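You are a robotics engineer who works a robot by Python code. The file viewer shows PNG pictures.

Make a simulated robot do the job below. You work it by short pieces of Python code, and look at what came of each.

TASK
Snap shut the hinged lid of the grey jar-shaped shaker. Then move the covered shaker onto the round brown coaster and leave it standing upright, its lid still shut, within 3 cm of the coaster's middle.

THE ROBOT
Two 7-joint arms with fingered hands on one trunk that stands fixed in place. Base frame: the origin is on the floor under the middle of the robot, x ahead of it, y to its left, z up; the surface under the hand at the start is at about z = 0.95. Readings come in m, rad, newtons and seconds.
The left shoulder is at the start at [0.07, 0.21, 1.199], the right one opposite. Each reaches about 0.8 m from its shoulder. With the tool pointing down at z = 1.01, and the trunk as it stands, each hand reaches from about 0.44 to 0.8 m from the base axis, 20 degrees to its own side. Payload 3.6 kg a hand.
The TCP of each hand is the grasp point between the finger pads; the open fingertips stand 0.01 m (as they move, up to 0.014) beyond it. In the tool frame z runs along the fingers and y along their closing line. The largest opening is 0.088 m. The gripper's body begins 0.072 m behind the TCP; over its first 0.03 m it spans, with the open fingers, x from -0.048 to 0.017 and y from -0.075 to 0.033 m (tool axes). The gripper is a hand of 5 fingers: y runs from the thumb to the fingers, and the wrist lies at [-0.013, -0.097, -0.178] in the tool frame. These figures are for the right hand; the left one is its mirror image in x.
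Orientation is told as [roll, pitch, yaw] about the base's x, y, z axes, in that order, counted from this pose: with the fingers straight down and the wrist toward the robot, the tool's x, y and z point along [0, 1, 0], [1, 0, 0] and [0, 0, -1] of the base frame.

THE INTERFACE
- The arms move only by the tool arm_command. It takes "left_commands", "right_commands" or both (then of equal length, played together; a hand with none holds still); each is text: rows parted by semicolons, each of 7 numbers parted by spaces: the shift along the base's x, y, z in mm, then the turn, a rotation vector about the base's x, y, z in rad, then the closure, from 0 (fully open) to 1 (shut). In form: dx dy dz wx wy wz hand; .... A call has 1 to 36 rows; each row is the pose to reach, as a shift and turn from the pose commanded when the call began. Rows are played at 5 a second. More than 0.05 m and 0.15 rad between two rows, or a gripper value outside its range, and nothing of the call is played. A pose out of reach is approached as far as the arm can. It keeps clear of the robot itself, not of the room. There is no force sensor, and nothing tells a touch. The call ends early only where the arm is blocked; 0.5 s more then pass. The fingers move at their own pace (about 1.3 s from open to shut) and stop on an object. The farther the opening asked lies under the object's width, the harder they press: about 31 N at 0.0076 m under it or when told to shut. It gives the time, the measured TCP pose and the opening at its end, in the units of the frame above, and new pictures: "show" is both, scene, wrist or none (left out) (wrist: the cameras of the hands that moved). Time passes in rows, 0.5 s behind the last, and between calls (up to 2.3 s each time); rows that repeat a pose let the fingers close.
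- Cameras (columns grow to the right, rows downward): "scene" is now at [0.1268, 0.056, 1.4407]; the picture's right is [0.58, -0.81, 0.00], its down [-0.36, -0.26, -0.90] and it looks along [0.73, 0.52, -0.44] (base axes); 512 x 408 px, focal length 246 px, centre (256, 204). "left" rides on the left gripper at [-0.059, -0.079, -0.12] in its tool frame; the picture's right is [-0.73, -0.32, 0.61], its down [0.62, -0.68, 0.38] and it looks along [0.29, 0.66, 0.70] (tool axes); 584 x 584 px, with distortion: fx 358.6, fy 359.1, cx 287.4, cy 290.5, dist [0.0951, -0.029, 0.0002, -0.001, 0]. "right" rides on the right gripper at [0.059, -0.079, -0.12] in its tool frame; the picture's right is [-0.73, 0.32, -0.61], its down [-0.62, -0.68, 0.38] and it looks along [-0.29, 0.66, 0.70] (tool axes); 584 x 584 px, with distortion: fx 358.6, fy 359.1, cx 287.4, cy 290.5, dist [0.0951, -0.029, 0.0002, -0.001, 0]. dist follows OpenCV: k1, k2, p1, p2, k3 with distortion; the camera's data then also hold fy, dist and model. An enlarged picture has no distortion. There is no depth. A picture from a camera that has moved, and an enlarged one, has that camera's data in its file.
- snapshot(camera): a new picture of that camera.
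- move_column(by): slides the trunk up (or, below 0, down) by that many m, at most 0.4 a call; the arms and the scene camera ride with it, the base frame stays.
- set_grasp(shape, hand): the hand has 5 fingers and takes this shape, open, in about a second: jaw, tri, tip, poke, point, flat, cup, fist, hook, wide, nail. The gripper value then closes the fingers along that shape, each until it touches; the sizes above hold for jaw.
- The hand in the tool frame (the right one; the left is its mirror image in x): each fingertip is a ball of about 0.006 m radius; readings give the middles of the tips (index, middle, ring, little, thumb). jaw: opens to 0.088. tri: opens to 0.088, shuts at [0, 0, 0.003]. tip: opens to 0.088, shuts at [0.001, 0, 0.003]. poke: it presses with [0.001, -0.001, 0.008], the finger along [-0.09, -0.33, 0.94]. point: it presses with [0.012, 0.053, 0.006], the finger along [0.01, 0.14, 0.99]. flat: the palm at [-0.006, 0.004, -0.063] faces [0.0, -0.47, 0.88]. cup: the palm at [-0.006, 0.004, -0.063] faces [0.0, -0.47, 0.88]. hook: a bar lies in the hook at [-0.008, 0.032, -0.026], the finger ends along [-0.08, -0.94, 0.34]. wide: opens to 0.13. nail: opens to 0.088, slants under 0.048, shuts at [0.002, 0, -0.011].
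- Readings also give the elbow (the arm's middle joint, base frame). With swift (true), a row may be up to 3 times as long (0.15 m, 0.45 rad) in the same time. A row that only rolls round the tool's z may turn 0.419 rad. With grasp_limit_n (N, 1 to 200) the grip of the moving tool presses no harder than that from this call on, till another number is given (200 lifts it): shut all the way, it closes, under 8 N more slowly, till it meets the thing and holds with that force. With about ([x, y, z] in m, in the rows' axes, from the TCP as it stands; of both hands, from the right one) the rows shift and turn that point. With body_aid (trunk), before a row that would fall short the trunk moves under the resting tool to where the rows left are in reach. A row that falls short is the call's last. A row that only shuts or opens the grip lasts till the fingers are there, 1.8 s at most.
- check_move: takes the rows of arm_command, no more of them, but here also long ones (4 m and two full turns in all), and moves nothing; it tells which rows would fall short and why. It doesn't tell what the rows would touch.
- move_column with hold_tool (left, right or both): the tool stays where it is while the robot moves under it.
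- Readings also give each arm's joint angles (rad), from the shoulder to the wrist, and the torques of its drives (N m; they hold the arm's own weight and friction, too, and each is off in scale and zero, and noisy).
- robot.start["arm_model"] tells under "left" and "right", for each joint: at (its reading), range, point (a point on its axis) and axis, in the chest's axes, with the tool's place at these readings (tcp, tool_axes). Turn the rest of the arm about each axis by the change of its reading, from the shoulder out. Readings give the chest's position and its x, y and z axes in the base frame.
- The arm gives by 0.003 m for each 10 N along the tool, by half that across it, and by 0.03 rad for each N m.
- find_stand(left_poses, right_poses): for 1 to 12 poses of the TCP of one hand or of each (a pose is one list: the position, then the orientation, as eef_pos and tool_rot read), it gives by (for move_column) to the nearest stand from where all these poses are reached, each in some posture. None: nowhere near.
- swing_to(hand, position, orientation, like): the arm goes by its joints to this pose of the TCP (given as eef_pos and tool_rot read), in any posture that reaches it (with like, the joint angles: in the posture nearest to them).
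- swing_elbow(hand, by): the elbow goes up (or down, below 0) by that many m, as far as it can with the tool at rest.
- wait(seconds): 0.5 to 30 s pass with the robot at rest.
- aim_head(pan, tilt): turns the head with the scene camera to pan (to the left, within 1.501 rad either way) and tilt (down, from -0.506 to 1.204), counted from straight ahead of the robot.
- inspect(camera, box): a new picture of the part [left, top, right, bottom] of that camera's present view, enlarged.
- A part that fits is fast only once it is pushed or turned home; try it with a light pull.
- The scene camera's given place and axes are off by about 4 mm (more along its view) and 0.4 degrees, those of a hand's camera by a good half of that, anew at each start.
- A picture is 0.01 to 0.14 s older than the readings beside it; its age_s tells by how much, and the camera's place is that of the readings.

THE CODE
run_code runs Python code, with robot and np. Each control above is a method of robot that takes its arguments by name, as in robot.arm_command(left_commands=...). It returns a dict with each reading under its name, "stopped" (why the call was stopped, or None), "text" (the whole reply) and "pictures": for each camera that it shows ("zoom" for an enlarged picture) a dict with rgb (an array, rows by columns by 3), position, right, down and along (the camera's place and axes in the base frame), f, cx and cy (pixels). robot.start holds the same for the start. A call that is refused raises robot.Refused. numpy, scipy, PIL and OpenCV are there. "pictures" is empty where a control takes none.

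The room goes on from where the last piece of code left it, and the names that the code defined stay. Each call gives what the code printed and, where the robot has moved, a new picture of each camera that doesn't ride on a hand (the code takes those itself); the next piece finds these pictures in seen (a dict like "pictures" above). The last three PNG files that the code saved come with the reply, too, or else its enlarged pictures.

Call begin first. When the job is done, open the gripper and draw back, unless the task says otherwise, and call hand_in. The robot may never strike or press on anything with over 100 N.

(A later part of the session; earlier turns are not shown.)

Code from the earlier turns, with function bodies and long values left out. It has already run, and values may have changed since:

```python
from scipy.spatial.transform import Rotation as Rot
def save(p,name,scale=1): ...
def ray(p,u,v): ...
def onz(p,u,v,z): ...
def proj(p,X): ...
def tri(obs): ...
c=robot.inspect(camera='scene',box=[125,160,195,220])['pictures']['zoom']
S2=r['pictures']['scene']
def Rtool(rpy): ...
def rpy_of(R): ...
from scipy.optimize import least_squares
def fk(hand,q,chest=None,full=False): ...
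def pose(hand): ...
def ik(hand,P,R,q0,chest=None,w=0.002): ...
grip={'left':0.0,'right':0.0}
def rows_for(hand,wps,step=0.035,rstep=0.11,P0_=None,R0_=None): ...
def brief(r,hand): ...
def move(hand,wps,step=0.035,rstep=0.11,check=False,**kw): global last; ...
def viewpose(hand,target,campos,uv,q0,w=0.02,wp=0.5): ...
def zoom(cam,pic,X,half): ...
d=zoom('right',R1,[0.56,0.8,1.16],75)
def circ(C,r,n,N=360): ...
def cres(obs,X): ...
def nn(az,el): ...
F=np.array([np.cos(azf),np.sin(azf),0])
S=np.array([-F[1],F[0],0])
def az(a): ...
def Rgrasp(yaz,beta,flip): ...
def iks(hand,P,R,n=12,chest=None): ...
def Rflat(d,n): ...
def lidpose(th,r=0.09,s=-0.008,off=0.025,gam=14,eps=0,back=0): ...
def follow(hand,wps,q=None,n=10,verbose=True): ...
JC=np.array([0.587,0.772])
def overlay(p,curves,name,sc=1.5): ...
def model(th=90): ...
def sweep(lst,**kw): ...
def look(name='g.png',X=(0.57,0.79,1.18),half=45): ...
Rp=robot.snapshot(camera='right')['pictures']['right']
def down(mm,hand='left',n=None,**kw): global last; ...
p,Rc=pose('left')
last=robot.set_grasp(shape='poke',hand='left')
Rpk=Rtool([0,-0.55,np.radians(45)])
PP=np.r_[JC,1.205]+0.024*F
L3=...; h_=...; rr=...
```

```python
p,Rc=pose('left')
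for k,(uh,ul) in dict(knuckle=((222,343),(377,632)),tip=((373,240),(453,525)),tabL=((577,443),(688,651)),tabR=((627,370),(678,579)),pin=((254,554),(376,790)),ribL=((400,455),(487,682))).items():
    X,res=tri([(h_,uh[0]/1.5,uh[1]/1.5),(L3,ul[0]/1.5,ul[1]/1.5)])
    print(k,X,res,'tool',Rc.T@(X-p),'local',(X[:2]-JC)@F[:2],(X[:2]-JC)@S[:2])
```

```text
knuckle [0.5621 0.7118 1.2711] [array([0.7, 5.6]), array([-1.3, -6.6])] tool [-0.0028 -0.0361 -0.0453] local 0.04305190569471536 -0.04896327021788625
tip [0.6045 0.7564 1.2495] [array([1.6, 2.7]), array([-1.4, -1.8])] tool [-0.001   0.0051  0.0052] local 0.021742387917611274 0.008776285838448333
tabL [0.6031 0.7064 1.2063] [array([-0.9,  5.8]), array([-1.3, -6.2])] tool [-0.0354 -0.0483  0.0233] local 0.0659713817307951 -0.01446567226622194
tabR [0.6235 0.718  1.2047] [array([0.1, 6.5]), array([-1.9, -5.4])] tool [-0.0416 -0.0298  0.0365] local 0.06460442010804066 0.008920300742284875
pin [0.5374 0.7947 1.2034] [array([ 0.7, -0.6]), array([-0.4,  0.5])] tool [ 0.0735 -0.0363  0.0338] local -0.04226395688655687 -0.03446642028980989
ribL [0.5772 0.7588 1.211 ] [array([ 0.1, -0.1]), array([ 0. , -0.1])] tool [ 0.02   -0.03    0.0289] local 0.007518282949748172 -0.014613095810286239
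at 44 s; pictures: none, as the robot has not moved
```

```python
PP=np.r_[JC,1.205]+0.028*F-0.004*S
Rpk=Rtool([0,-0.5,np.radians(45)])
rr=move('left',[(np.r_[PP[:2],1.235],Rpk,0),(np.r_[PP[:2],1.212],Rpk,0)],step=0.005,rstep=0.03,show='wrist')
print(last['left_fingertips'])
save(rr['pictures']['left'],'l.png',1.5)
g_=look(X=(0.59,0.77,1.19),half=25)
h_=zoom('right',Rp,[0.587,0.772,1.19],45);save(h_,'h.png',1.5)
```

```text
t 45.7 stopped None pos [0.5957, 0.7442, 1.213] rot [-0.001, -0.502, 0.785] w 0.0
  q [-0.93, 2.428, -0.447, 0.764, 0.253, 0.127, 2.873] tq [10.91, 6.91, 0.36, -5.51, 0.04, -0.63, -0.01] elbow [0.2662, 0.421, 1.3834] chest [0.0041, 0.0029, 1.2681]
[[-0.0021, 0.0004, 0.0028], [0.0083, -0.003, -0.039], [0.0214, -0.0067, -0.0452], [0.0324, -0.0069, -0.0529], [-0.006, -0.0017, -0.0342]]
at 46 s; pictures: scene, l.png, g.png, h.png
```

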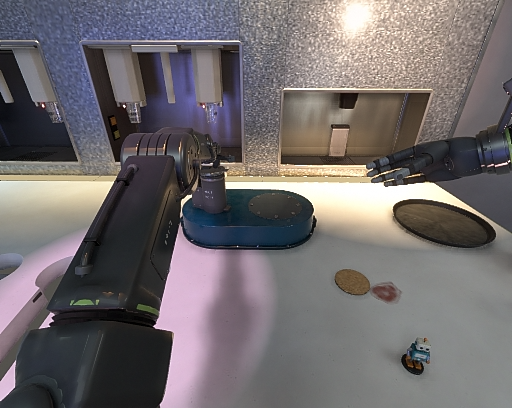

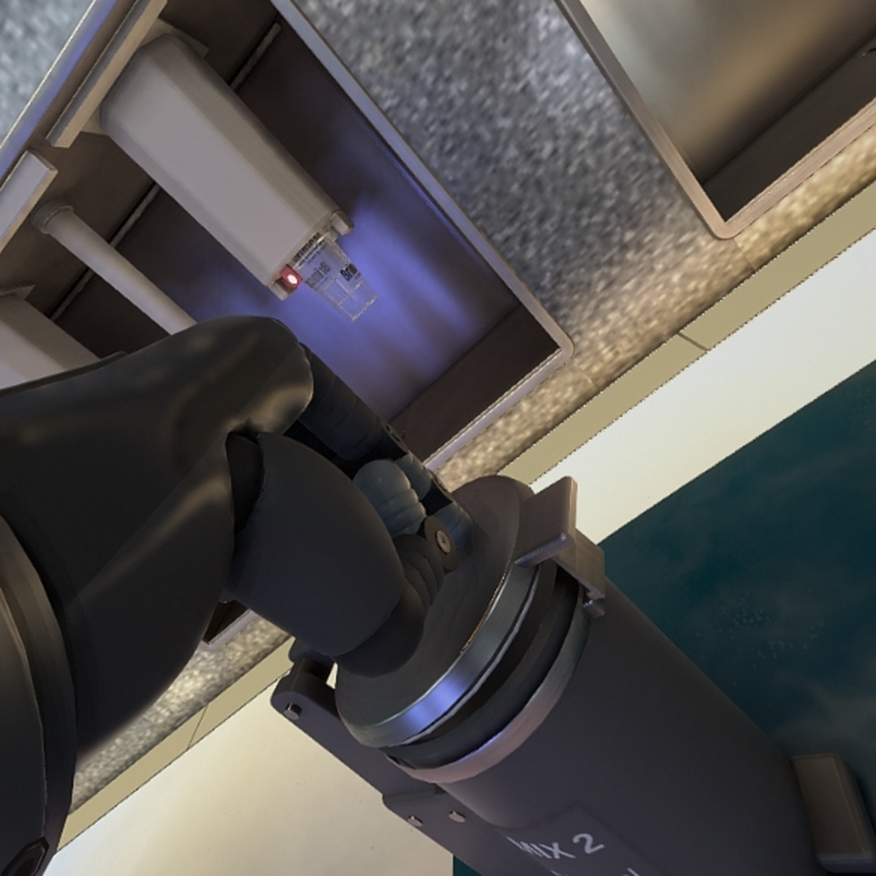

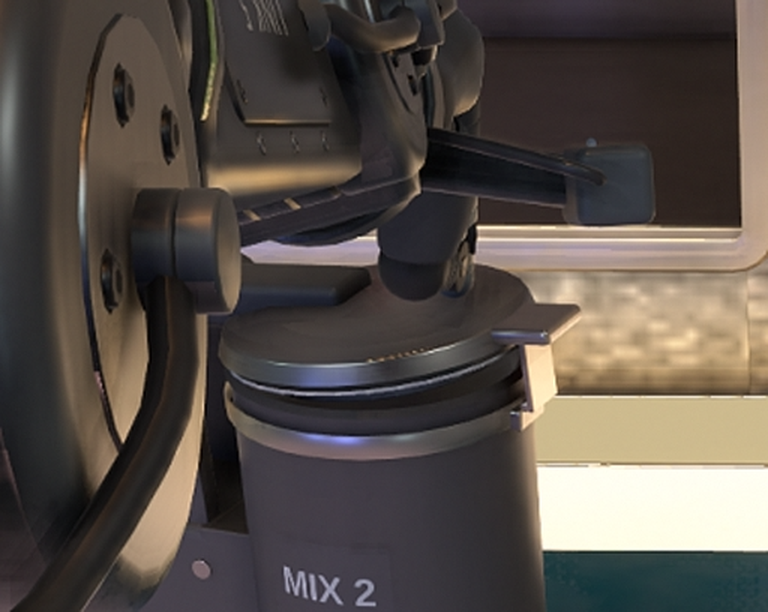

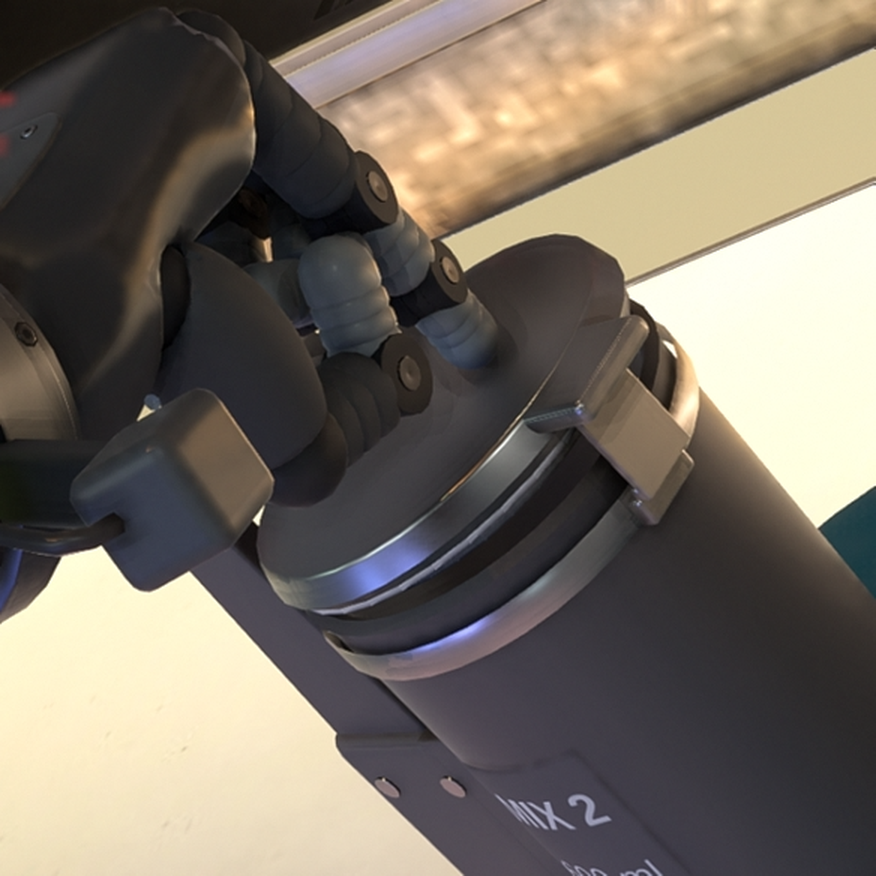

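```python
down(6,n=3)
g_=look(X=(0.59,0.77,1.19),half=25)
h_=zoom('right',Rp,[0.587,0.772,1.19],45);save(h_,'h.png',1.5)
```

```text
t 47.0 stopped None pos [0.5943, 0.7451, 1.2034] rot [-0.001, -0.5, 0.785] w 0.0
  q [-0.934, 2.419, -0.433, 0.777, 0.251, 0.11, 2.861] tq [11.47, 7.71, -0.15, -5.35, 0.01, -0.67, 0.02] elbow [0.2628, 0.4225, 1.3804] chest [0.0042, 0.003, 1.2681]
  tips [[-0.0019, 0.0001, 0.0034], [0.0083, -0.003, -0.039], [0.0214, -0.0067, -0.0452], [0.0324, -0.0069, -0.0529], [-0.006, -0.0017, -0.0342]]
at 47 s; pictures: scene, g.png, h.png
```

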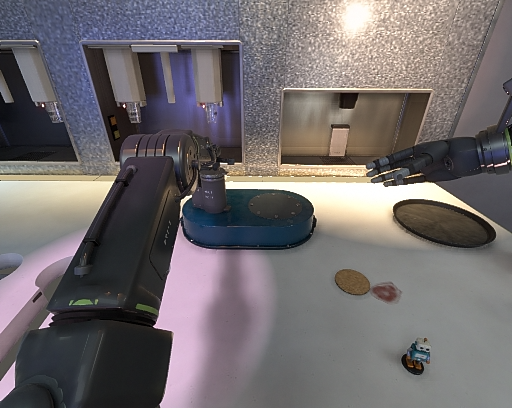

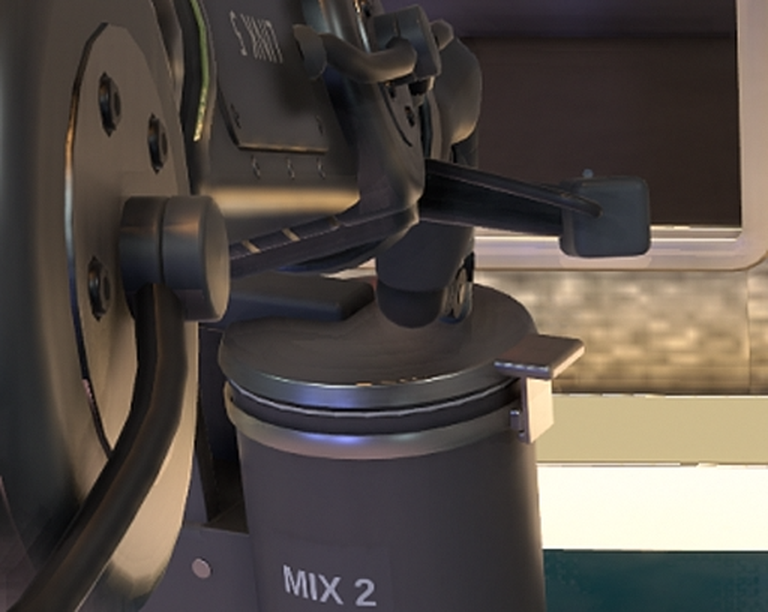

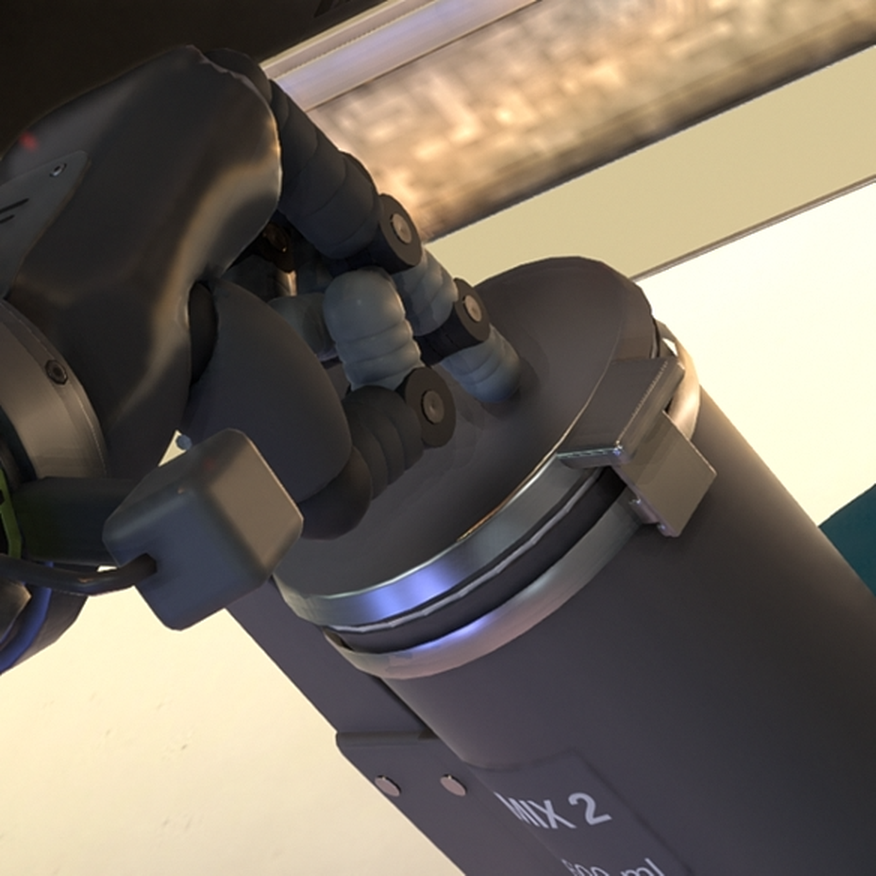

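```python
hprev=h_
down(4,n=3)
h_=zoom('right',Rp,[0.587,0.772,1.19],45);save(h_,'h.png',1.5)
g_=look(X=(0.59,0.77,1.19),half=25)
```

```text
t 48.1 stopped None pos [0.593, 0.7433, 1.2038] rot [-0.003, -0.503, 0.785] w 0.0
  q [-0.941, 2.417, -0.428, 0.777, 0.251, 0.105, 2.859] tq [9.13, 5.94, 0.3, -4.47, 0.02, -0.11, 0.02] elbow [0.2669, 0.4233, 1.3804] chest [0.003, 0.0021, 1.2689]
  tips [[-0.0019, 0.0001, 0.0034], [0.0083, -0.003, -0.039], [0.0214, -0.0067, -0.0452], [0.0324, -0.0069, -0.0529], [-0.006, -0.0017, -0.0342]]
at 48 s; pictures: scene, h.png, g.png
```

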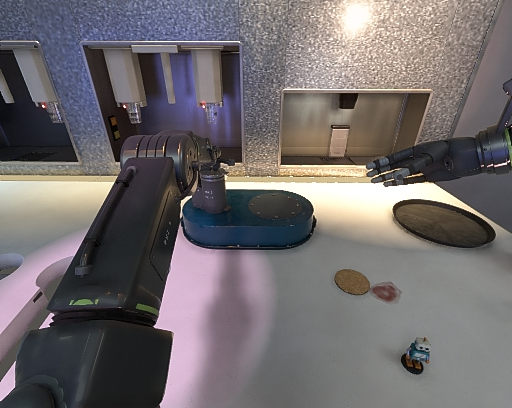

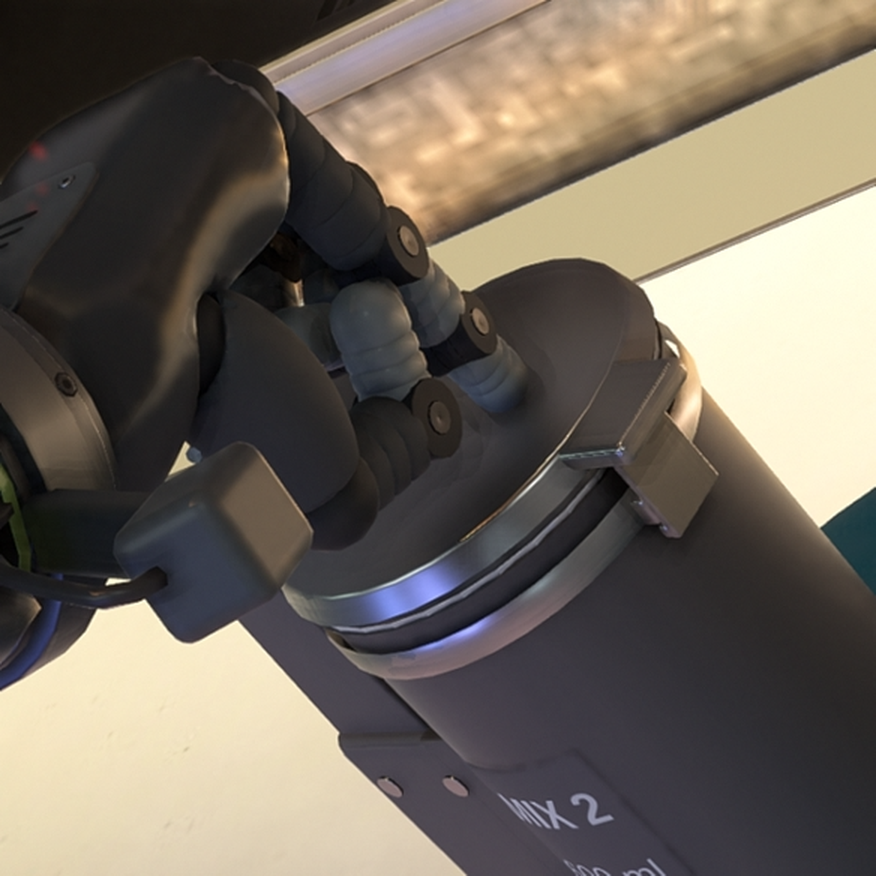

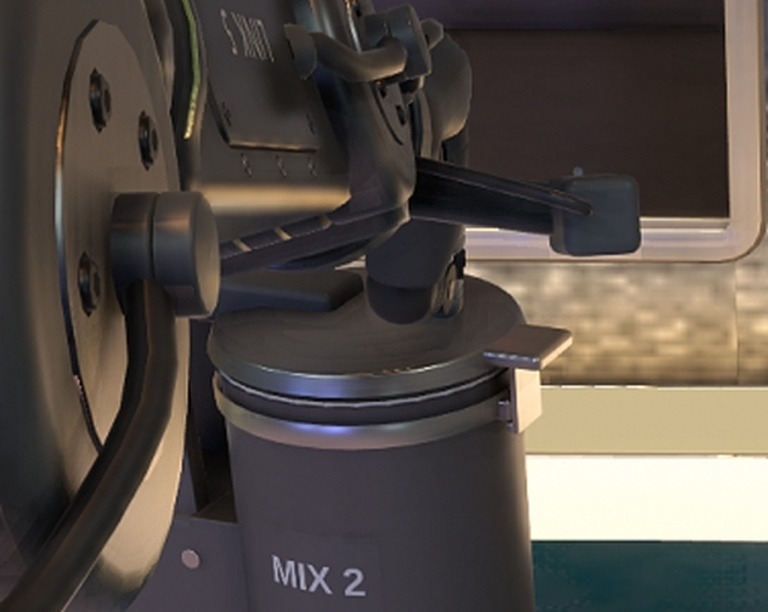

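```python
down(5,n=3)
h1=zoom('right',Rp,[0.587,0.772,1.19],45);save(h1,'h1.png',1.5)
down(-20,n=4);down(-30,n=3,show='wrist')
L4=last['pictures']['left']
h2=zoom('right',Rp,[0.587,0.772,1.19],45);save(h2,'h2.png',1.5)
l4=zoom('left',L4,[0.595,0.755,1.18],100);save(l4,'l.png',1.5)
```

```text
t 49.3 stopped None pos [0.5927, 0.7437, 1.2029] rot [-0.004, -0.511, 0.785] w 0.0
  q [-0.949, 2.41, -0.414, 0.768, 0.253, 0.099, 2.852] tq [5.22, 3.2, -0.06, -0.98, -0.13, 1.1, -0.1] elbow [0.2678, 0.422, 1.3755] chest [0.0026, -0.0006, 1.2694]
  tips [[-0.002, 0.0017, 0.0037], [0.0083, -0.003, -0.039], [0.0214, -0.0067, -0.0452], [0.0324, -0.0069, -0.0529], [-0.006, -0.0017, -0.0342]]
t 50.7 stopped None pos [0.595, 0.7464, 1.2158] rot [-0.001, -0.501, 0.786] w 0.0
  q [-0.922, 2.429, -0.456, 0.764, 0.262, 0.136, 2.866] tq [11.25, 7.48, 0.13, -5.55, 0.04, -0.77, 0.02] elbow [0.2658, 0.4224, 1.3836] chest [0.0042, 0.0026, 1.2691]
  tips [[-0.0023, -0.0002, 0.001], [0.0083, -0.003, -0.039], [0.0214, -0.0067, -0.0452], [0.0324, -0.0069, -0.0529], [-0.006, -0.0017, -0.0342]]
t 51.8 stopped None pos [0.5947, 0.7454, 1.2471] rot [-0.001, -0.502, 0.786] w 0.0
  q [-0.902, 2.454, -0.51, 0.705, 0.274, 0.222, 2.892] tq [10.96, 7.15, -0.21, -5.95, 0.06, -0.66, 0.0] elbow [0.2634, 0.4145, 1.3936] chest [0.0042, 0.0024, 1.2691]
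  tips [[-0.0023, -0.0002, 0.001], [0.0083, -0.003, -0.039], [0.0214, -0.0067, -0.0452], [0.0324, -0.0069, -0.0529], [-0.006, -0.0017, -0.0342]]
at 52 s; pictures: scene, h1.png, h2.png, l.png
```

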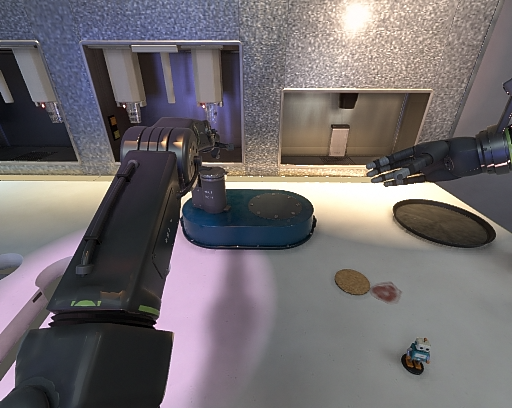

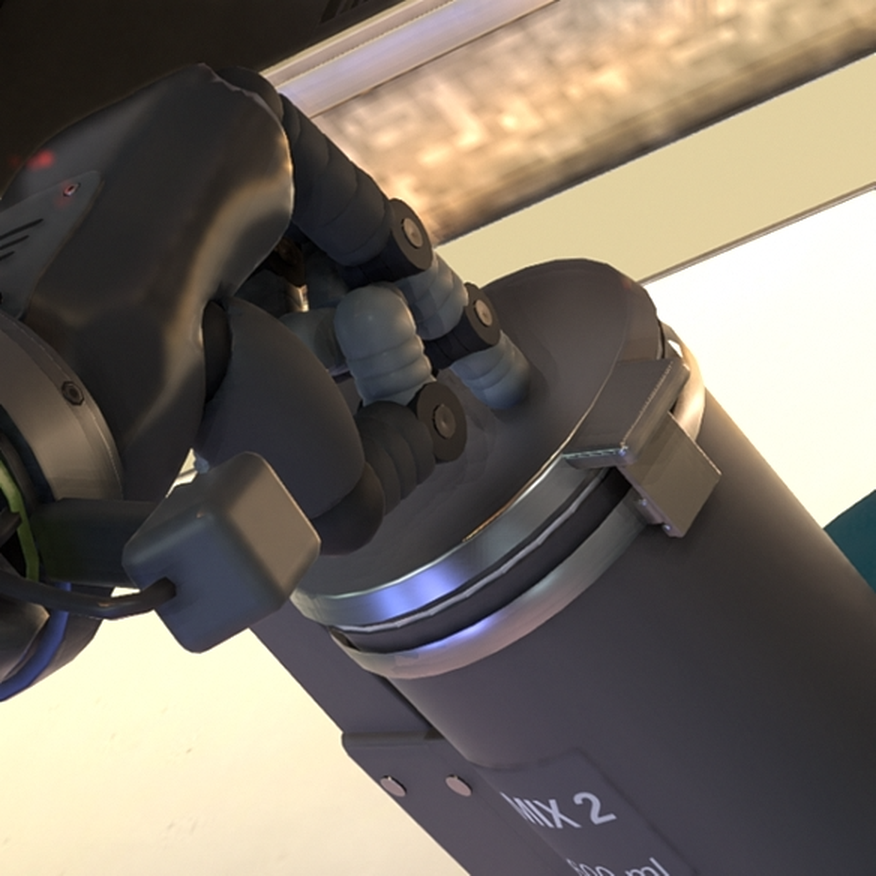

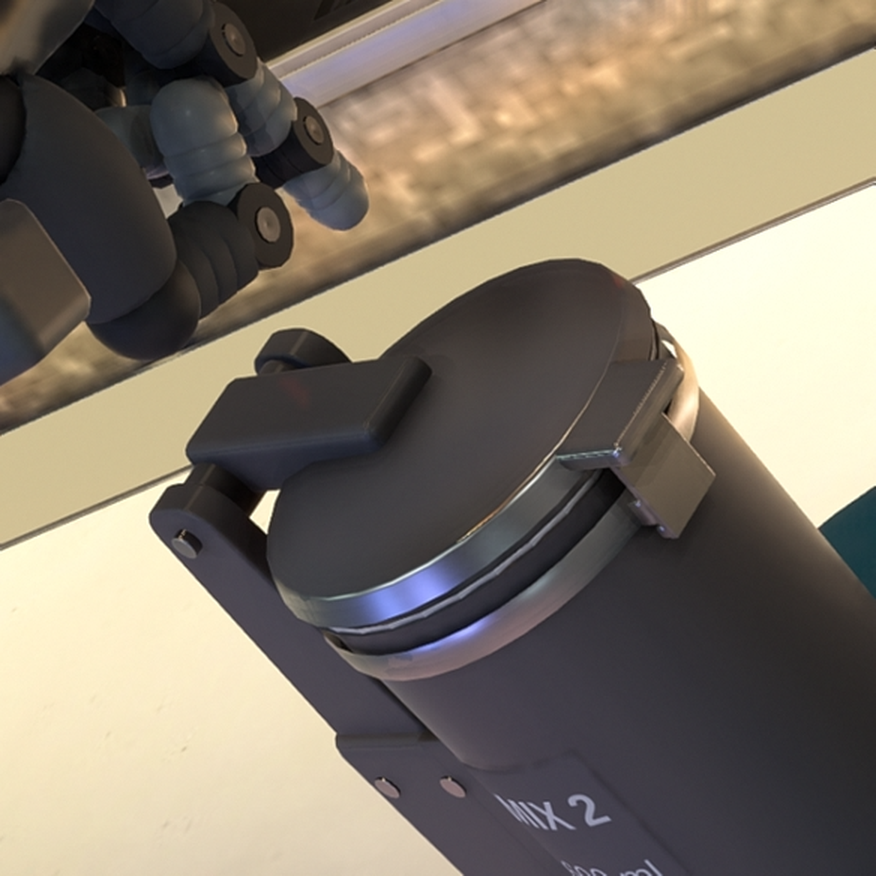

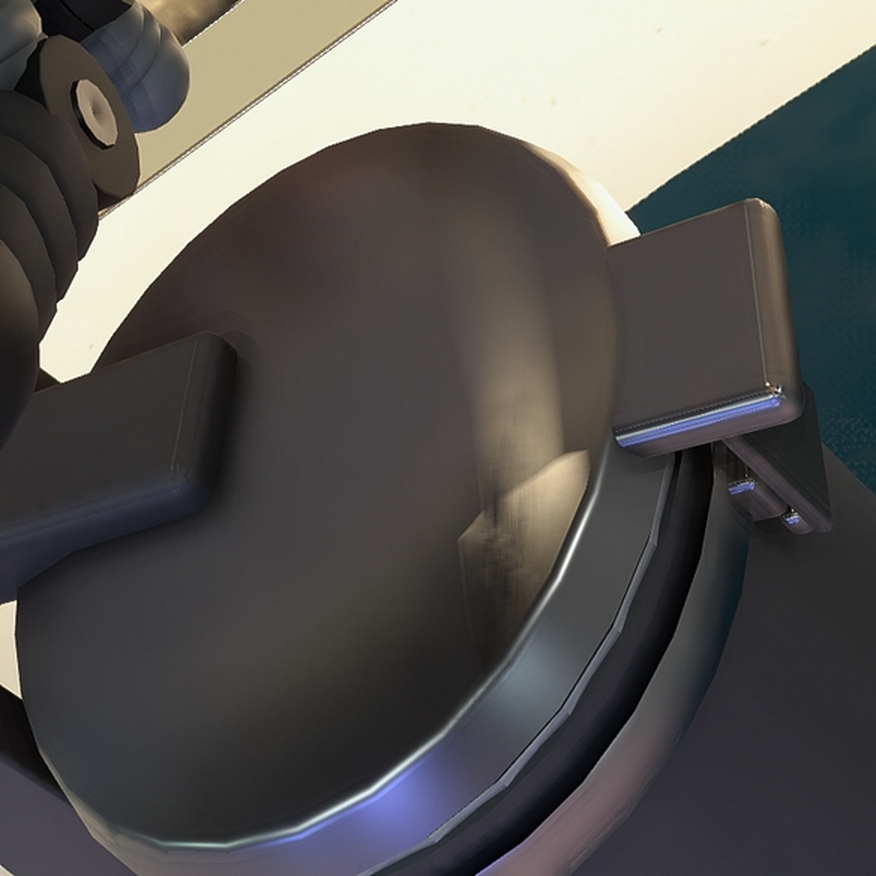

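```python
Rg=Rgrasp(-4,6,1);print(Rg,rpy_of(Rg))
ZG=1.116
Pg=np.r_[JC,ZG]+0.004*Rg[:,2]
Ppre=Pg-0.115*az(86)+[0,0,0.02]
Pa=np.array([0.555,0.64,1.28])
p,Rc=pose('left')
follow('left',[(Pa,Rc),(Pa,Rg),(Ppre,Rg),(Pg,Rg),(Pg+[0,0,0.05],Rg),(np.array([0.66,0.5,1.17]),Rgrasp(-30,6,1)),(np.array([0.693,0.251,1.1]),Rgrasp(-55,6,1)),(np.array([0.693,0.251,1.035]),Rgrasp(-55,6,1))])
move('left',[(Pa,Rc,0),(Pa,Rg,0),(Ppre,Rg,0),(Pg,Rg,0)],check=True)
```

```text
[[ 0.0073  0.9976  0.0694]
 [ 0.1043 -0.0698  0.9921]
 [ 0.9945  0.     -0.1045]] [ 1.4661  0.     -0.0698]
[-0.37  2.55 -0.42  1.44  1.18 -0.28  1.72] 0.0 0.0 [0.19 0.39 1.49]
[-0.5   2.55 -0.3   1.61  0.41 -0.79  1.01] 0.0 0.0 [0.22 0.39 1.47]
[-0.98  2.42 -0.11  1.38  0.24 -0.91  1.21] 0.0 0.0 [0.28 0.42 1.37]
[-1.13  2.23  0.    0.98  0.01 -0.56  1.3 ] 0.0251 0.057 [0.26 0.45 1.32]
[-1.13  2.27  0.    0.87  0.11 -0.5   1.21] 0.005 0.011 [0.26 0.45 1.33]
[-0.87  2.46  0.09  1.59 -0.06 -0.87  1.18] 0.0 0.0 [0.28 0.4  1.4 ]
[-1.13  2.55  0.5   1.74 -0.27 -0.92  1.05] 0.0163 0.062 [0.32 0.37 1.36]
[-1.13  2.55  0.4   1.75 -0.36 -0.85  1.18] 0.0484 0.17 [0.32 0.37 1.36]
left hand would fall short: row 2, 3, 4, 5, 6, 7, 8, 9, 10, 11, 12, 13, 14, 15, 16, 17, 26, 27 (row 2: joint 2, 7 at its end (1 is at the shoulder); short by 0.012 m and 0.017 rad; another posture of the arm reaches the last pose; with body_aid the robot looks for a place from which the rows are in reach)
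left fingertips at the last pose, as now bent (base frame): [[0.587, 0.777, 1.112], [0.581, 0.737, 1.126], [0.578, 0.732, 1.14], [0.576, 0.727, 1.152], [0.582, 0.741, 1.113]]
at 52 s; pictures: scene
```

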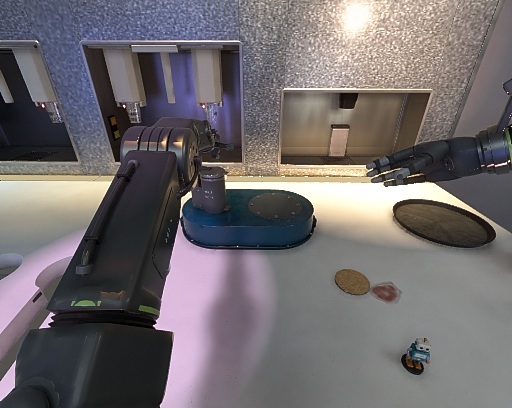

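```python
p,Rc=pose('left')
Pb=np.array([0.47,0.70,1.42])
move('left',[(p+[0,0,0.06],Rc,0),(Pb,Rtool([-0.3,-0.8,1.0]),0)],check=True)
Pc=np.array([0.52,0.62,1.36])
for q0 in [[1.5,1.0,-1.6,1.4,0.2,-0.7,0],[1.2,1.1,-1.0,1.4,0.2,-0.7,-0.5]]:
    qc,ep,er=ik('left',Pc,Rg,np.array(q0),w=0.001);print('qc',qc,ep,fk('left',qc,full=True)[2][3])
    follow('left',[(Ppre,Rg),(Pg,Rg),(Pg+[0,0,0.05],Rg),(np.array([0.66,0.5,1.17]),Rgrasp(-30,6,1)),(np.array([0.693,0.251,1.1]),Rgrasp(-55,6,1)),(np.array([0.693,0.251,1.035]),Rgrasp(-55,6,1))],q=qc)
```

```text
every row is in reach
left fingertips at the last pose, as now bent (base frame): [[0.472, 0.698, 1.418], [0.439, 0.686, 1.441], [0.424, 0.691, 1.441], [0.413, 0.695, 1.442], [0.451, 0.68, 1.441]]
qc [ 1.7714  1.4265 -1.4106  1.7311  0.3154 -1.2325 -0.3414] 4.034829591381606e-06 [0.1432 0.5108 1.289 ]
[ 1.37  1.27 -1.65  1.38 -0.09 -0.97  0.33] 0.0 0.0 [0.19 0.5  1.24]
[ 1.31  1.1  -1.64  0.72 -0.23 -0.49  0.53] 0.0 0.0 [0.23 0.47 1.23]
[ 1.44  1.17 -1.66  0.82 -0.06 -0.51  0.3 ] 0.0 0.0 [0.22 0.48 1.25]
[ 1.47  1.19 -1.66  1.59 -0.09 -0.81  0.23] 0.0 0.0 [0.21 0.48 1.25]
[ 1.33  0.85 -1.68  1.68 -0.33 -0.83  0.35] 0.0 0.0 [0.29 0.42 1.21]
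[ 1.2   0.79 -1.69  1.55 -0.52 -0.82  0.51] 0.0 0.0 [0.29 0.41 1.18]
qc [ 1.3088  1.3922 -0.8809  1.7311  0.2746 -1.2572 -0.4271] 3.68943709745007e-06 [0.1519 0.5092 1.268 ]
[ 0.95  1.25 -1.08  1.38 -0.16 -0.95  0.17] 0.0 0.0 [0.18 0.49 1.21]
[ 1.05  1.08 -1.07  0.72 -0.32 -0.45  0.25] 0.0 0.0 [0.23 0.47 1.2 ]
[ 1.14  1.14 -1.1   0.82 -0.11 -0.5   0.04] 0.0 0.0 [0.22 0.48 1.22]
[ 1.08  1.16 -1.14  1.59 -0.09 -0.8   0.01] 0.0 0.0 [0.21 0.48 1.21]
[ 1.    0.82 -1.23  1.68 -0.31 -0.76  0.04] 0.0 0.0 [0.27 0.42 1.16]
[ 0.88  0.76 -1.21  1.55 -0.53 -0.7   0.2 ] 0.0 0.0 [0.27 0.4  1.12]
at 52 s; pictures: scene
```

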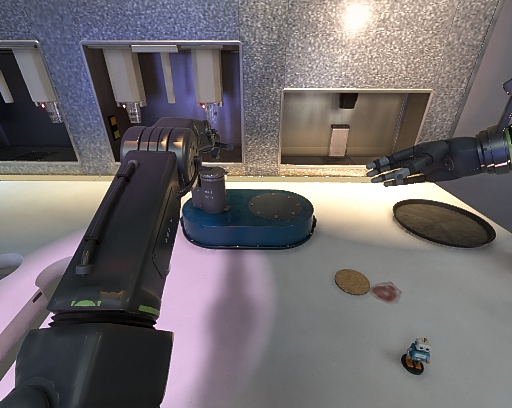

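```python
move('left',[(p+[0,0,0.06],Rc,0),(Pb,Rtool([-0.3,-0.8,1.0]),0)],step=0.025,rstep=0.08)
Pc=np.array([0.52,0.66,1.39])
qc,ep,er=ik('left',Pc,Rg,np.array([1.7,1.35,-1.5,1.5,0.3,-1.1,-0.2]),w=0.001);print(qc,ep)
q0=np.array(last['left_joint angles'])
for s_ in np.linspace(0,1,7):
    Pq,Rq,pp=fk('left',q0+(qc-q0)*s_,full=True);print(Pq.round(2),pp[3].round(2),pp[5].round(2))
last=robot.swing_to(hand='left',position=list(Pc),orientation=list(rpy_of(Rg)),like=list(qc));brief(last,'left')
```

```text
t 54.3 stopped None pos [0.4691, 0.6987, 1.42] rot [-0.3, -0.8, 0.996] w 0.0
  q [0.089, 2.499, -0.627, 1.491, 0.48, -0.229, 2.321] tq [4.61, 10.92, 3.38, -4.97, -0.14, -0.37, -0.01] elbow [0.0743, 0.407, 1.5065] chest [0.0025, 0.0019, 1.2695]
[ 1.8488  1.4027 -1.409   1.5616  0.3799 -1.1233 -0.4732] 1.3175064099642764e-06
[0.47 0.7  1.42] [0.07 0.41 1.51] [0.31 0.57 1.47]
[0.39 0.77 1.39] [0.02 0.45 1.46] [0.26 0.62 1.43]
[0.35 0.8  1.33] [-0.    0.48  1.39] [0.24 0.64 1.38]
[0.36 0.8  1.28] [0.01 0.5  1.33] [0.27 0.64 1.34]
[0.41 0.77 1.27] [0.04 0.52 1.29] [0.32 0.61 1.33]
[0.48 0.72 1.3 ] [0.09 0.52 1.28] [0.37 0.56 1.36]
[0.52 0.66 1.39] [0.15 0.51 1.3 ] [0.41 0.49 1.42]
t 56.7 stopped None pos [0.521, 0.6598, 1.3905] rot [1.468, 0.001, -0.07] w 0.0
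  q [-0.108, 2.086, 0.091, 1.571, 0.59, -0.897, 0.038] tq [7.18, 11.23, 5.73, -2.71, -0.5, 0.11, 0.03] elbow [0.1157, 0.4774, 1.419] chest [0.004, 0.0026, 1.267]
at 57 s; pictures: scene
```

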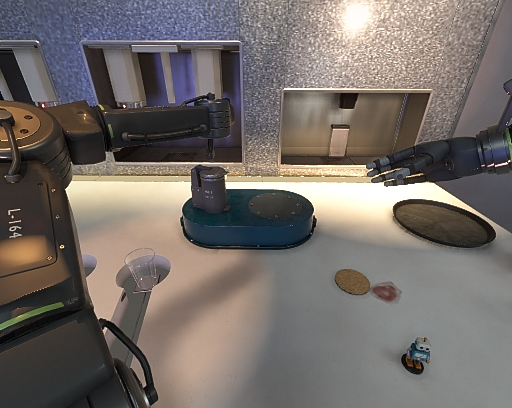

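```python
q0=np.array(last['left_joint angles'])
def lin(q0,q1):
    return np.array([fk('left',q0+(q1-q0)*s_)[0] for s_ in np.linspace(0,1,11)])
for Pc_ in [[0.52,0.66,1.39],[0.45,0.72,1.36],[0.42,0.76,1.36],[0.5,0.62,1.3]]:
    for seed in [[1.7,1.35,-1.5,1.5,0.3,-1.1,-0.2],[0.8,1.35,-0.6,1.5,0.3,-1.1,-0.2]]:
        qc,ep,er=ik('left',np.array(Pc_),Rg,np.array(seed),w=0.001);T=lin(q0,qc)
        print(Pc_,qc.round(2),round(ep,4),'minz',T[:,2].min().round(3),'mid',T[5].round(2))
```

```text
[0.52, 0.66, 1.39] [ 1.85  1.4  -1.41  1.57  0.38 -1.13 -0.48] 0.0 minz 1.311 mid [0.41 0.76 1.32]
[0.52, 0.66, 1.39] [ 1.17  1.3  -0.55  1.57  0.28 -1.19 -0.67] 0.0 minz 1.351 mid [0.44 0.74 1.36]
[0.45, 0.72, 1.36] [ 1.79  1.65 -1.38  1.64  0.44 -0.96 -0.52] 0.0 minz 1.339 mid [0.39 0.76 1.36]
[0.45, 0.72, 1.36] [ 0.87  1.73 -0.59  1.64  0.47 -0.9  -0.37] 0.0 minz 1.36 mid [0.45 0.72 1.38]
[0.42, 0.76, 1.36] [ 1.78  1.72 -1.35  1.56  0.53 -0.84 -0.63] 0.0 minz 1.35 mid [0.38 0.77 1.38]
[0.42, 0.76, 1.36] [ 0.9   1.84 -0.7   1.56  0.55 -0.73 -0.36] 0.0 minz 1.36 mid [0.44 0.73 1.39]
[0.5, 0.62, 1.3] [ 1.7   1.54 -1.5   1.86  0.23 -1.21 -0.17] 0.0 minz 1.275 mid [0.41 0.73 1.3 ]
[0.5, 0.62, 1.3] [ 0.81  1.51 -0.58  1.86  0.21 -1.22 -0.22] 0.0 minz 1.299 mid [0.46 0.69 1.33]
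at 57 s; pictures: none, as the robot has not moved
```

```python
Pc=np.array([0.52,0.63,1.32])
qc,ep,er=ik('left',Pc,Rg,np.array([1.5,1.35,-1.3,1.7,0.3,-1.1,-0.2]),w=0.001);T=lin(q0,qc);print(qc,ep,T.round(2))
last=robot.swing_to(hand='left',position=[float(x) for x in Pc],orientation=[float(x) for x in rpy_of(Rg)],like=[float(x) for x in qc]);brief(last,'left')
```

```text
[ 1.5378  1.4642 -1.2727  1.7469  0.2503 -1.1813 -0.2579] 6.239497113306167e-07 [[0.52 0.66 1.39]
 [0.48 0.69 1.39]
 [0.45 0.72 1.37]
 [0.43 0.73 1.35]
 [0.42 0.74 1.33]
 [0.42 0.73 1.31]
 [0.44 0.72 1.3 ]
 [0.45 0.71 1.29]
 [0.47 0.69 1.29]
 [0.5  0.66 1.3 ]
 [0.52 0.63 1.32]]
t 57.7 stopped None pos [0.52, 0.6298, 1.3209] rot [1.471, -0.001, -0.069] w 0.0
  q [-0.152, 2.079, -0.014, 1.756, 0.407, -1.011, 0.311] tq [6.54, 11.55, 5.8, -2.98, -0.56, -0.1, -0.02] elbow [0.1176, 0.4771, 1.4096] chest [0.004, 0.0026, 1.2673]
at 58 s; pictures: scene
```

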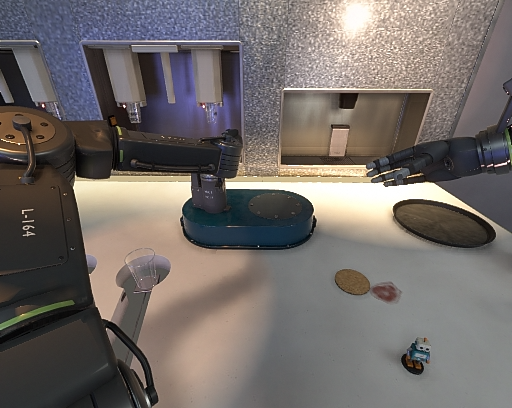

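```python
print(last['text'][:400]);print(last['text'][-300:])
wp=[(Ppre,Rg),(Pg,Rg),(Pg+[0,0,0.05],Rg),(np.array([0.66,0.5,1.17]),Rgrasp(-30,6,1)),(np.array([0.693,0.251,1.1]),Rgrasp(-55,6,1)),(np.array([0.693,0.251,1.035]),Rgrasp(-55,6,1))]
move('left',[w+(0,) for w in wp],check=True,step=0.045,rstep=0.14)
for cz in [1.2,1.17]:
    q=np.array(last['left_joint angles']);print(cz)
    for P_,R_ in wp:
        q,ep,er=ik('left',P_,R_,q,chest=[0.004,0.0026,cz],w=0.0005);print(q.round(2),round(ep,4),fk('left',q,chest=[0.004,0.0026,cz],full=True)[2][3].round(2))
for uv in [(310,812),(500,580),(690,420),(610,562),(380,812)]:print(onz(S2,uv[0]/2,uv[1]/2,0.95))
```

```text
clock: 57.7
left_eef_pos: [0.52, 0.6298, 1.3209]
left_tool_rot: [1.471, -0.001, -0.069]
left_gripper_width: 0.0
left_shape: poke
left_fingertips: [[-0.0023, -0.0002, 0.001], [0.0083, -0.003, -0.039], [0.0214, -0.0067, -0.0452], [0.0324, -0.0069, -0.0529], [-0.006, -0.0017, -0.0342]]
left_joint angles: [-0.152, 2.079, -0.014, 1.756, 0.407, -1.011, 0.311]
left_joint torques: [6.54, 11.55, 5.8, -2.98

right_joint torques: [13.78, 2.39, 4.84, 0.18, 0.65, -0.53, 0.02]
right_elbow: [0.3576, -0.1728, 1.3706]
trunk travel left (down, up): [-0.805, 0.135]
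chest position: [0.004, 0.0026, 1.2673]
chest axes: [[1.0, 0.0, -0.0028], [0.0, 1.0, -0.0019], [0.0028, 0.0019, 1.0]]
head pan, tilt: [0.799, 0.497]
left hand would fall short: row 7, 8, 9, 10, 23, 24, 25 (row 7: joint 1 at its end (1 is at the shoulder); short by 0.005 m and 0.0 rad; another posture of the arm reaches the last pose; with body_aid the robot looks for a place from which the rows are in reach)
left fingertips at the last pose, as now bent (base frame): [[0.694, 0.252, 1.032], [0.66, 0.232, 1.046], [0.654, 0.231, 1.06], [0.65, 0.229, 1.072], [0.664, 0.233, 1.033]]
1.2
[-0.77  2.15  0.19  1.44  0.22 -0.91  0.69] 0.0 [0.21 0.47 1.3 ]
[-1.13  2.19  0.22  0.84  0.13 -0.49  0.95] 0.0 [0.25 0.46 1.25]
[-0.98  2.21  0.13  0.87  0.26 -0.44  0.82] 0.0 [0.24 0.45 1.28]
[-0.72  2.31  0.25  1.62  0.07 -0.76  0.81] 0.0 [0.23 0.43 1.34]
[-1.05  2.53  0.57  1.76 -0.14 -0.91  0.91] 0.0 [0.31 0.37 1.31]
[-1.13  2.55  0.51  1.74 -0.26 -0.92  1.04] 0.0146 [0.32 0.37 1.29]
1.17
[-0.69  2.15  0.18  1.45  0.28 -0.89  0.61] 0.0 [0.2  0.47 1.29]
[-1.05  2.16  0.28  0.87  0.19 -0.47  0.77] 0.0 [0.24 0.46 1.23]
[-0.91  2.2   0.18  0.86  0.36 -0.42  0.63] 0.0 [0.24 0.46 1.26]
[-0.68  2.26  0.32  1.61  0.16 -0.73  0.65] 0.0 [0.22 0.44 1.31]
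[-0.99  2.51  0.59  1.77 -0.08 -0.86  0.85] 0.0 [0.3  0.38 1.29]
[-1.13  2.55  0.57  1.73 -0.21 -0.95  0.96] 0.0018 [0.32 0.37 1.26]
[0.223  0.1527 0.95  ]
[0.4138 0.0146 0.95  ]
[ 0.6667 -0.253   0.95  ]
[ 0.4355 -0.1035  0.95  ]
[0.2232 0.1004 0.95  ]
at 58 s; pictures: scene
```

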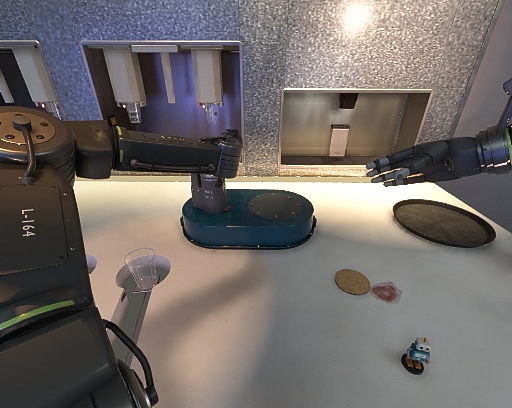

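```python
q0=np.array(last['left_joint angles'])
def withq(q12,zt,q0):
    def f(x):
        q=np.r_[q12,x];P_,R_=fk('left',q);return np.r_[Rot.from_matrix(R_@Rg.T).as_rotvec(),P_[2]-zt,0.01*(x-q0[2:]),0.05*(x[1]-1.75)]
    s=least_squares(f,q0[2:]);q=np.r_[q12,s.x];return q,fk('left',q,full=True)
for q12 in [(0,1.8),(0,1.57),(0.1,1.35),(0.3,1.2),(0.5,1.1)]:
    q,(P_,R_,pp)=withq(q12,1.33,q0);print(q.round(2),P_,pp[3].round(3),pp[5].round(3))
```

```text
[ 0.    1.8   0.09  1.75  0.37 -1.05 -0.04] [0.5013 0.6493 1.3299] [0.102 0.51  1.34 ] [0.392 0.481 1.361]
[ 0.    1.57  0.29  1.75  0.31 -1.1  -0.31] [0.4888 0.6622 1.3297] [0.101 0.518 1.276] [0.38  0.494 1.361]
[ 0.1   1.35  0.41  1.77  0.27 -1.12 -0.6 ] [0.468  0.68   1.3295] [0.105 0.513 1.215] [0.359 0.512 1.361]
[ 0.3   1.2   0.36  1.77  0.21 -1.16 -0.77] [0.4675 0.6783 1.3294] [0.129 0.501 1.179] [0.359 0.51  1.361]
[ 0.5   1.1   0.21  1.77  0.13 -1.22 -0.83] [0.4883 0.6577 1.3294] [0.162 0.488 1.164] [0.379 0.489 1.361]
at 58 s; pictures: none, as the robot has not moved
```

```python
move('left',[(np.array([0.478,0.671,1.33]),Rg,0)],step=0.02)
last=robot.swing_elbow(hand='left',by=-0.21);brief(last,'left')
move('left',[w+(0,) for w in wp],check=True,step=0.045,rstep=0.14)
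follow('left',wp)
```

```text
t 58.7 stopped None pos [0.4782, 0.6705, 1.3289] rot [1.462, 0.006, -0.076] w 0.0
  q [0.168, 2.035, -0.288, 1.765, 0.41, -0.89, 0.216] tq [4.79, 12.51, 5.94, -2.77, -0.49, -0.2, -0.02] elbow [0.0759, 0.4875, 1.4019] chest [0.0034, 0.0025, 1.2681]
t 61.2 stopped None pos [0.4783, 0.6721, 1.3298] rot [1.461, 0.007, -0.071] w 0.0
  q [0.866, 1.632, -0.588, 1.761, 0.351, -1.065, -0.293] tq [4.38, 6.76, 5.77, -0.28, -0.43, 0.17, 0.01] elbow [0.0843, 0.5156, 1.2863] chest [0.0036, 0.0026, 1.2645]
every row is in reach
left fingertips at the last pose, as now bent (base frame): [[0.694, 0.251, 1.032], [0.66, 0.231, 1.046], [0.653, 0.23, 1.06], [0.649, 0.228, 1.072], [0.663, 0.232, 1.033]]
[ 0.74  1.19 -0.75  1.39 -0.19 -0.93  0.03] 0.0 0.0 [0.18 0.49 1.18]
[ 0.93  1.03 -0.75  0.73 -0.34 -0.43  0.05] 0.0 0.0 [0.22 0.46 1.18]
[ 1.01  1.1  -0.8   0.83 -0.13 -0.49 -0.15] 0.0 0.0 [0.22 0.48 1.2 ]
[ 0.89  1.1  -0.85  1.6  -0.07 -0.79 -0.16] 0.0 0.0 [0.21 0.48 1.18]
[ 0.85  0.77 -0.98  1.68 -0.26 -0.72 -0.16] 0.0 0.0 [0.26 0.41 1.12]
[ 0.72  0.7  -0.95  1.56 -0.5  -0.63 -0.02] 0.0 0.0 [0.25 0.39 1.09]
at 61 s; pictures: scene
```

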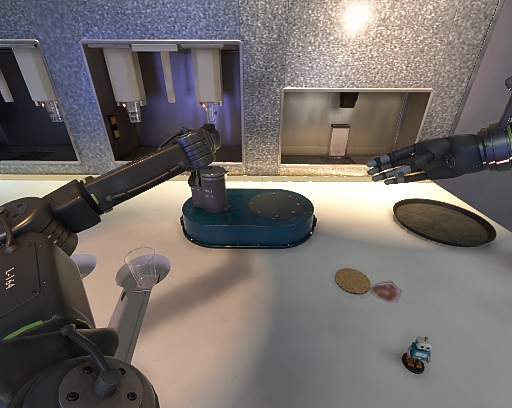

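```python
last=robot.set_grasp(shape='wide',hand='left')
Ppre=Pg-0.125*az(86)+[0,0,0.015]
rr=move('left',[(np.array([0.56,0.64,1.27]),Rg,0),(Ppre,Rg,0)],step=0.018,show='wrist')
print(last['left_fingertips'])
L5=rr['pictures']['left'];overlay(L5,model(0),'l.png')
g_=look(X=(0.58,0.72,1.13),half=60)
```

```text
t 65.5 stopped None pos [0.5768, 0.651, 1.1303] rot [1.471, -0.005, -0.071] w 0.1298
  q [0.668, 1.173, -0.651, 1.443, -0.215, -0.972, -0.003] tq [8.81, 8.78, 5.94, 1.63, -0.53, 0.07, 0.04] elbow [0.1721, 0.4879, 1.1707] chest [0.0028, 0.0021, 1.2583]
[[-0.0054, 0.07, -0.0127], [0.0087, 0.0712, -0.0108], [0.0231, 0.0712, -0.0149], [0.0398, 0.0663, -0.0321], [0.0001, -0.0705, -0.0129]]
at 65 s; pictures: scene, l.png, g.png
```

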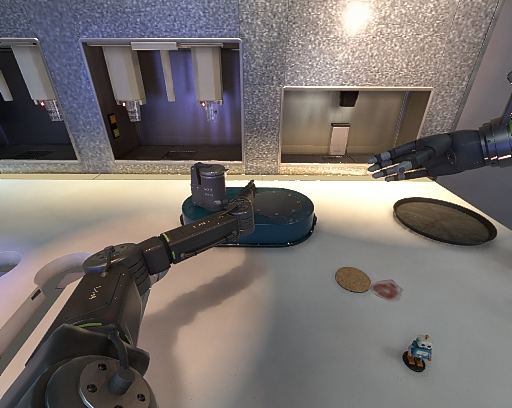

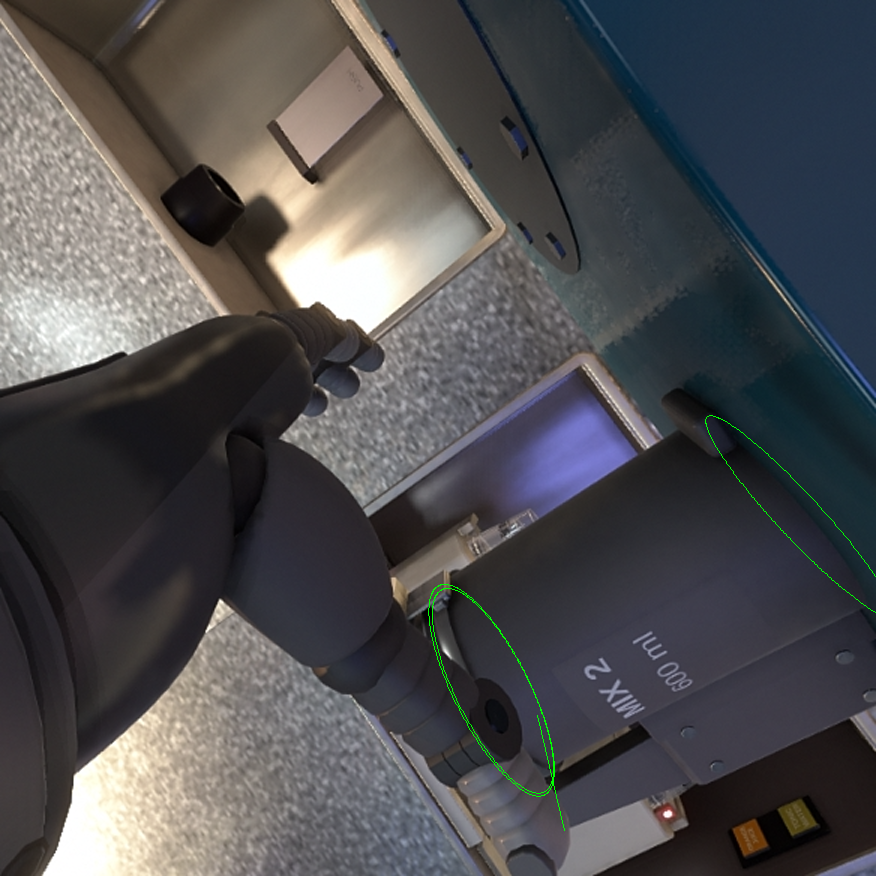

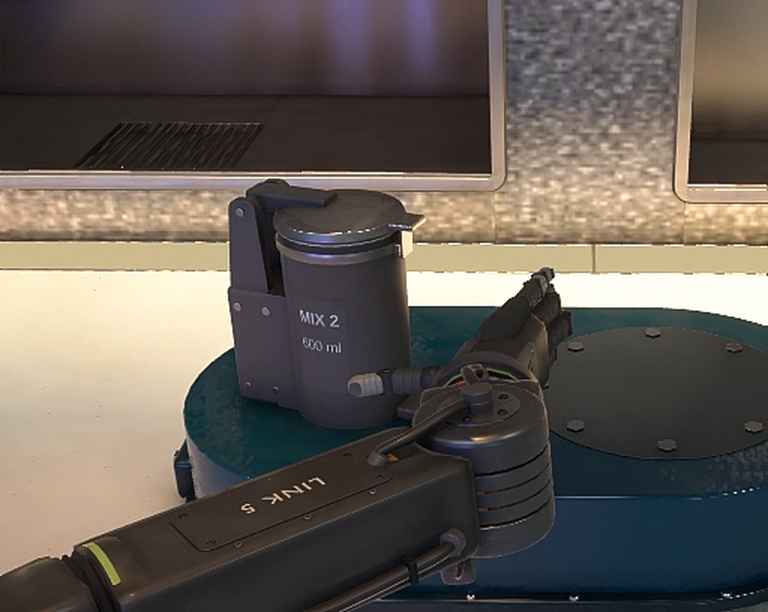

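```python
for k,ul,ud,uc in [('r1',(688,732),(465,561),(334,405)),('r2',(717,767),(426,565),(247,400)),('r3',(845,657),(595,689),(382,637)),('r4',(870,696),(555,690),(298,631))]:
    print(k,tri([(L5,ul[0]/1.5,ul[1]/1.5),(d,ud[0]/1.5,ud[1]/1.5)]),tri([(L5,ul[0]/1.5,ul[1]/1.5),(c,uc[0]/2,uc[1]/2)])[0])
m_=zoom('left',L5,[0.587,0.772,1.10],140);save(m_,'m.png',1.5)
o=L5['position'];print(o)
A=[]
for uv in [(470,563),(680,433),(560,762),(860,603)]:
    _,dd=ray(L5,uv[0]/1.5,uv[1]/1.5);A.append(np.degrees(np.arctan2(dd[1],dd[0])))
print(A)
ac=np.mean(A);hw=np.radians((A[2]+A[3]-A[0]-A[1])/4)
for rad in [0.043,0.044,0.045,0.046]:print(rad,o+az(ac)*rad/np.sin(hw))
print(tri([(L5,722/1.5,455/1.5),(d,838/1.5,679/1.5)]))
```

```text
r1 (array([0.5409, 0.8039, 1.1225]), [array([0.9, 3. ]), array([ 2.9, -1.3])]) [0.5382 0.8019 1.1193]
r2 (array([0.5303, 0.8245, 1.1225]), [array([0.8, 2.4]), array([ 2.2, -1.2])]) [0.5276 0.823  1.1194]
r3 (array([0.5413, 0.8072, 1.0562]), [array([0.7, 2. ]), array([ 1.9, -0.7])]) [0.5391 0.806  1.0534]
r4 (array([0.5307, 0.8268, 1.0569]), [array([0.7, 1.7]), array([ 1.5, -0.7])]) [0.5283 0.8265 1.0539]
[0.4896 0.5298 1.0826]
[np.float64(57.379867514252616), np.float64(57.96446883825893), np.float64(76.76315293785542), np.float64(76.59282786598098)]
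0.043 [0.5906 0.7699 1.0826]
0.044 [0.593  0.7754 1.0826]
0.045 [0.5953 0.781  1.0826]
0.046 [0.5977 0.7866 1.0826]
(array([0.5971, 0.722 , 1.0462]), [array([ 0.7, -8.2]), array([-8.9, -1.5])])
at 65 s; pictures: m.png
```

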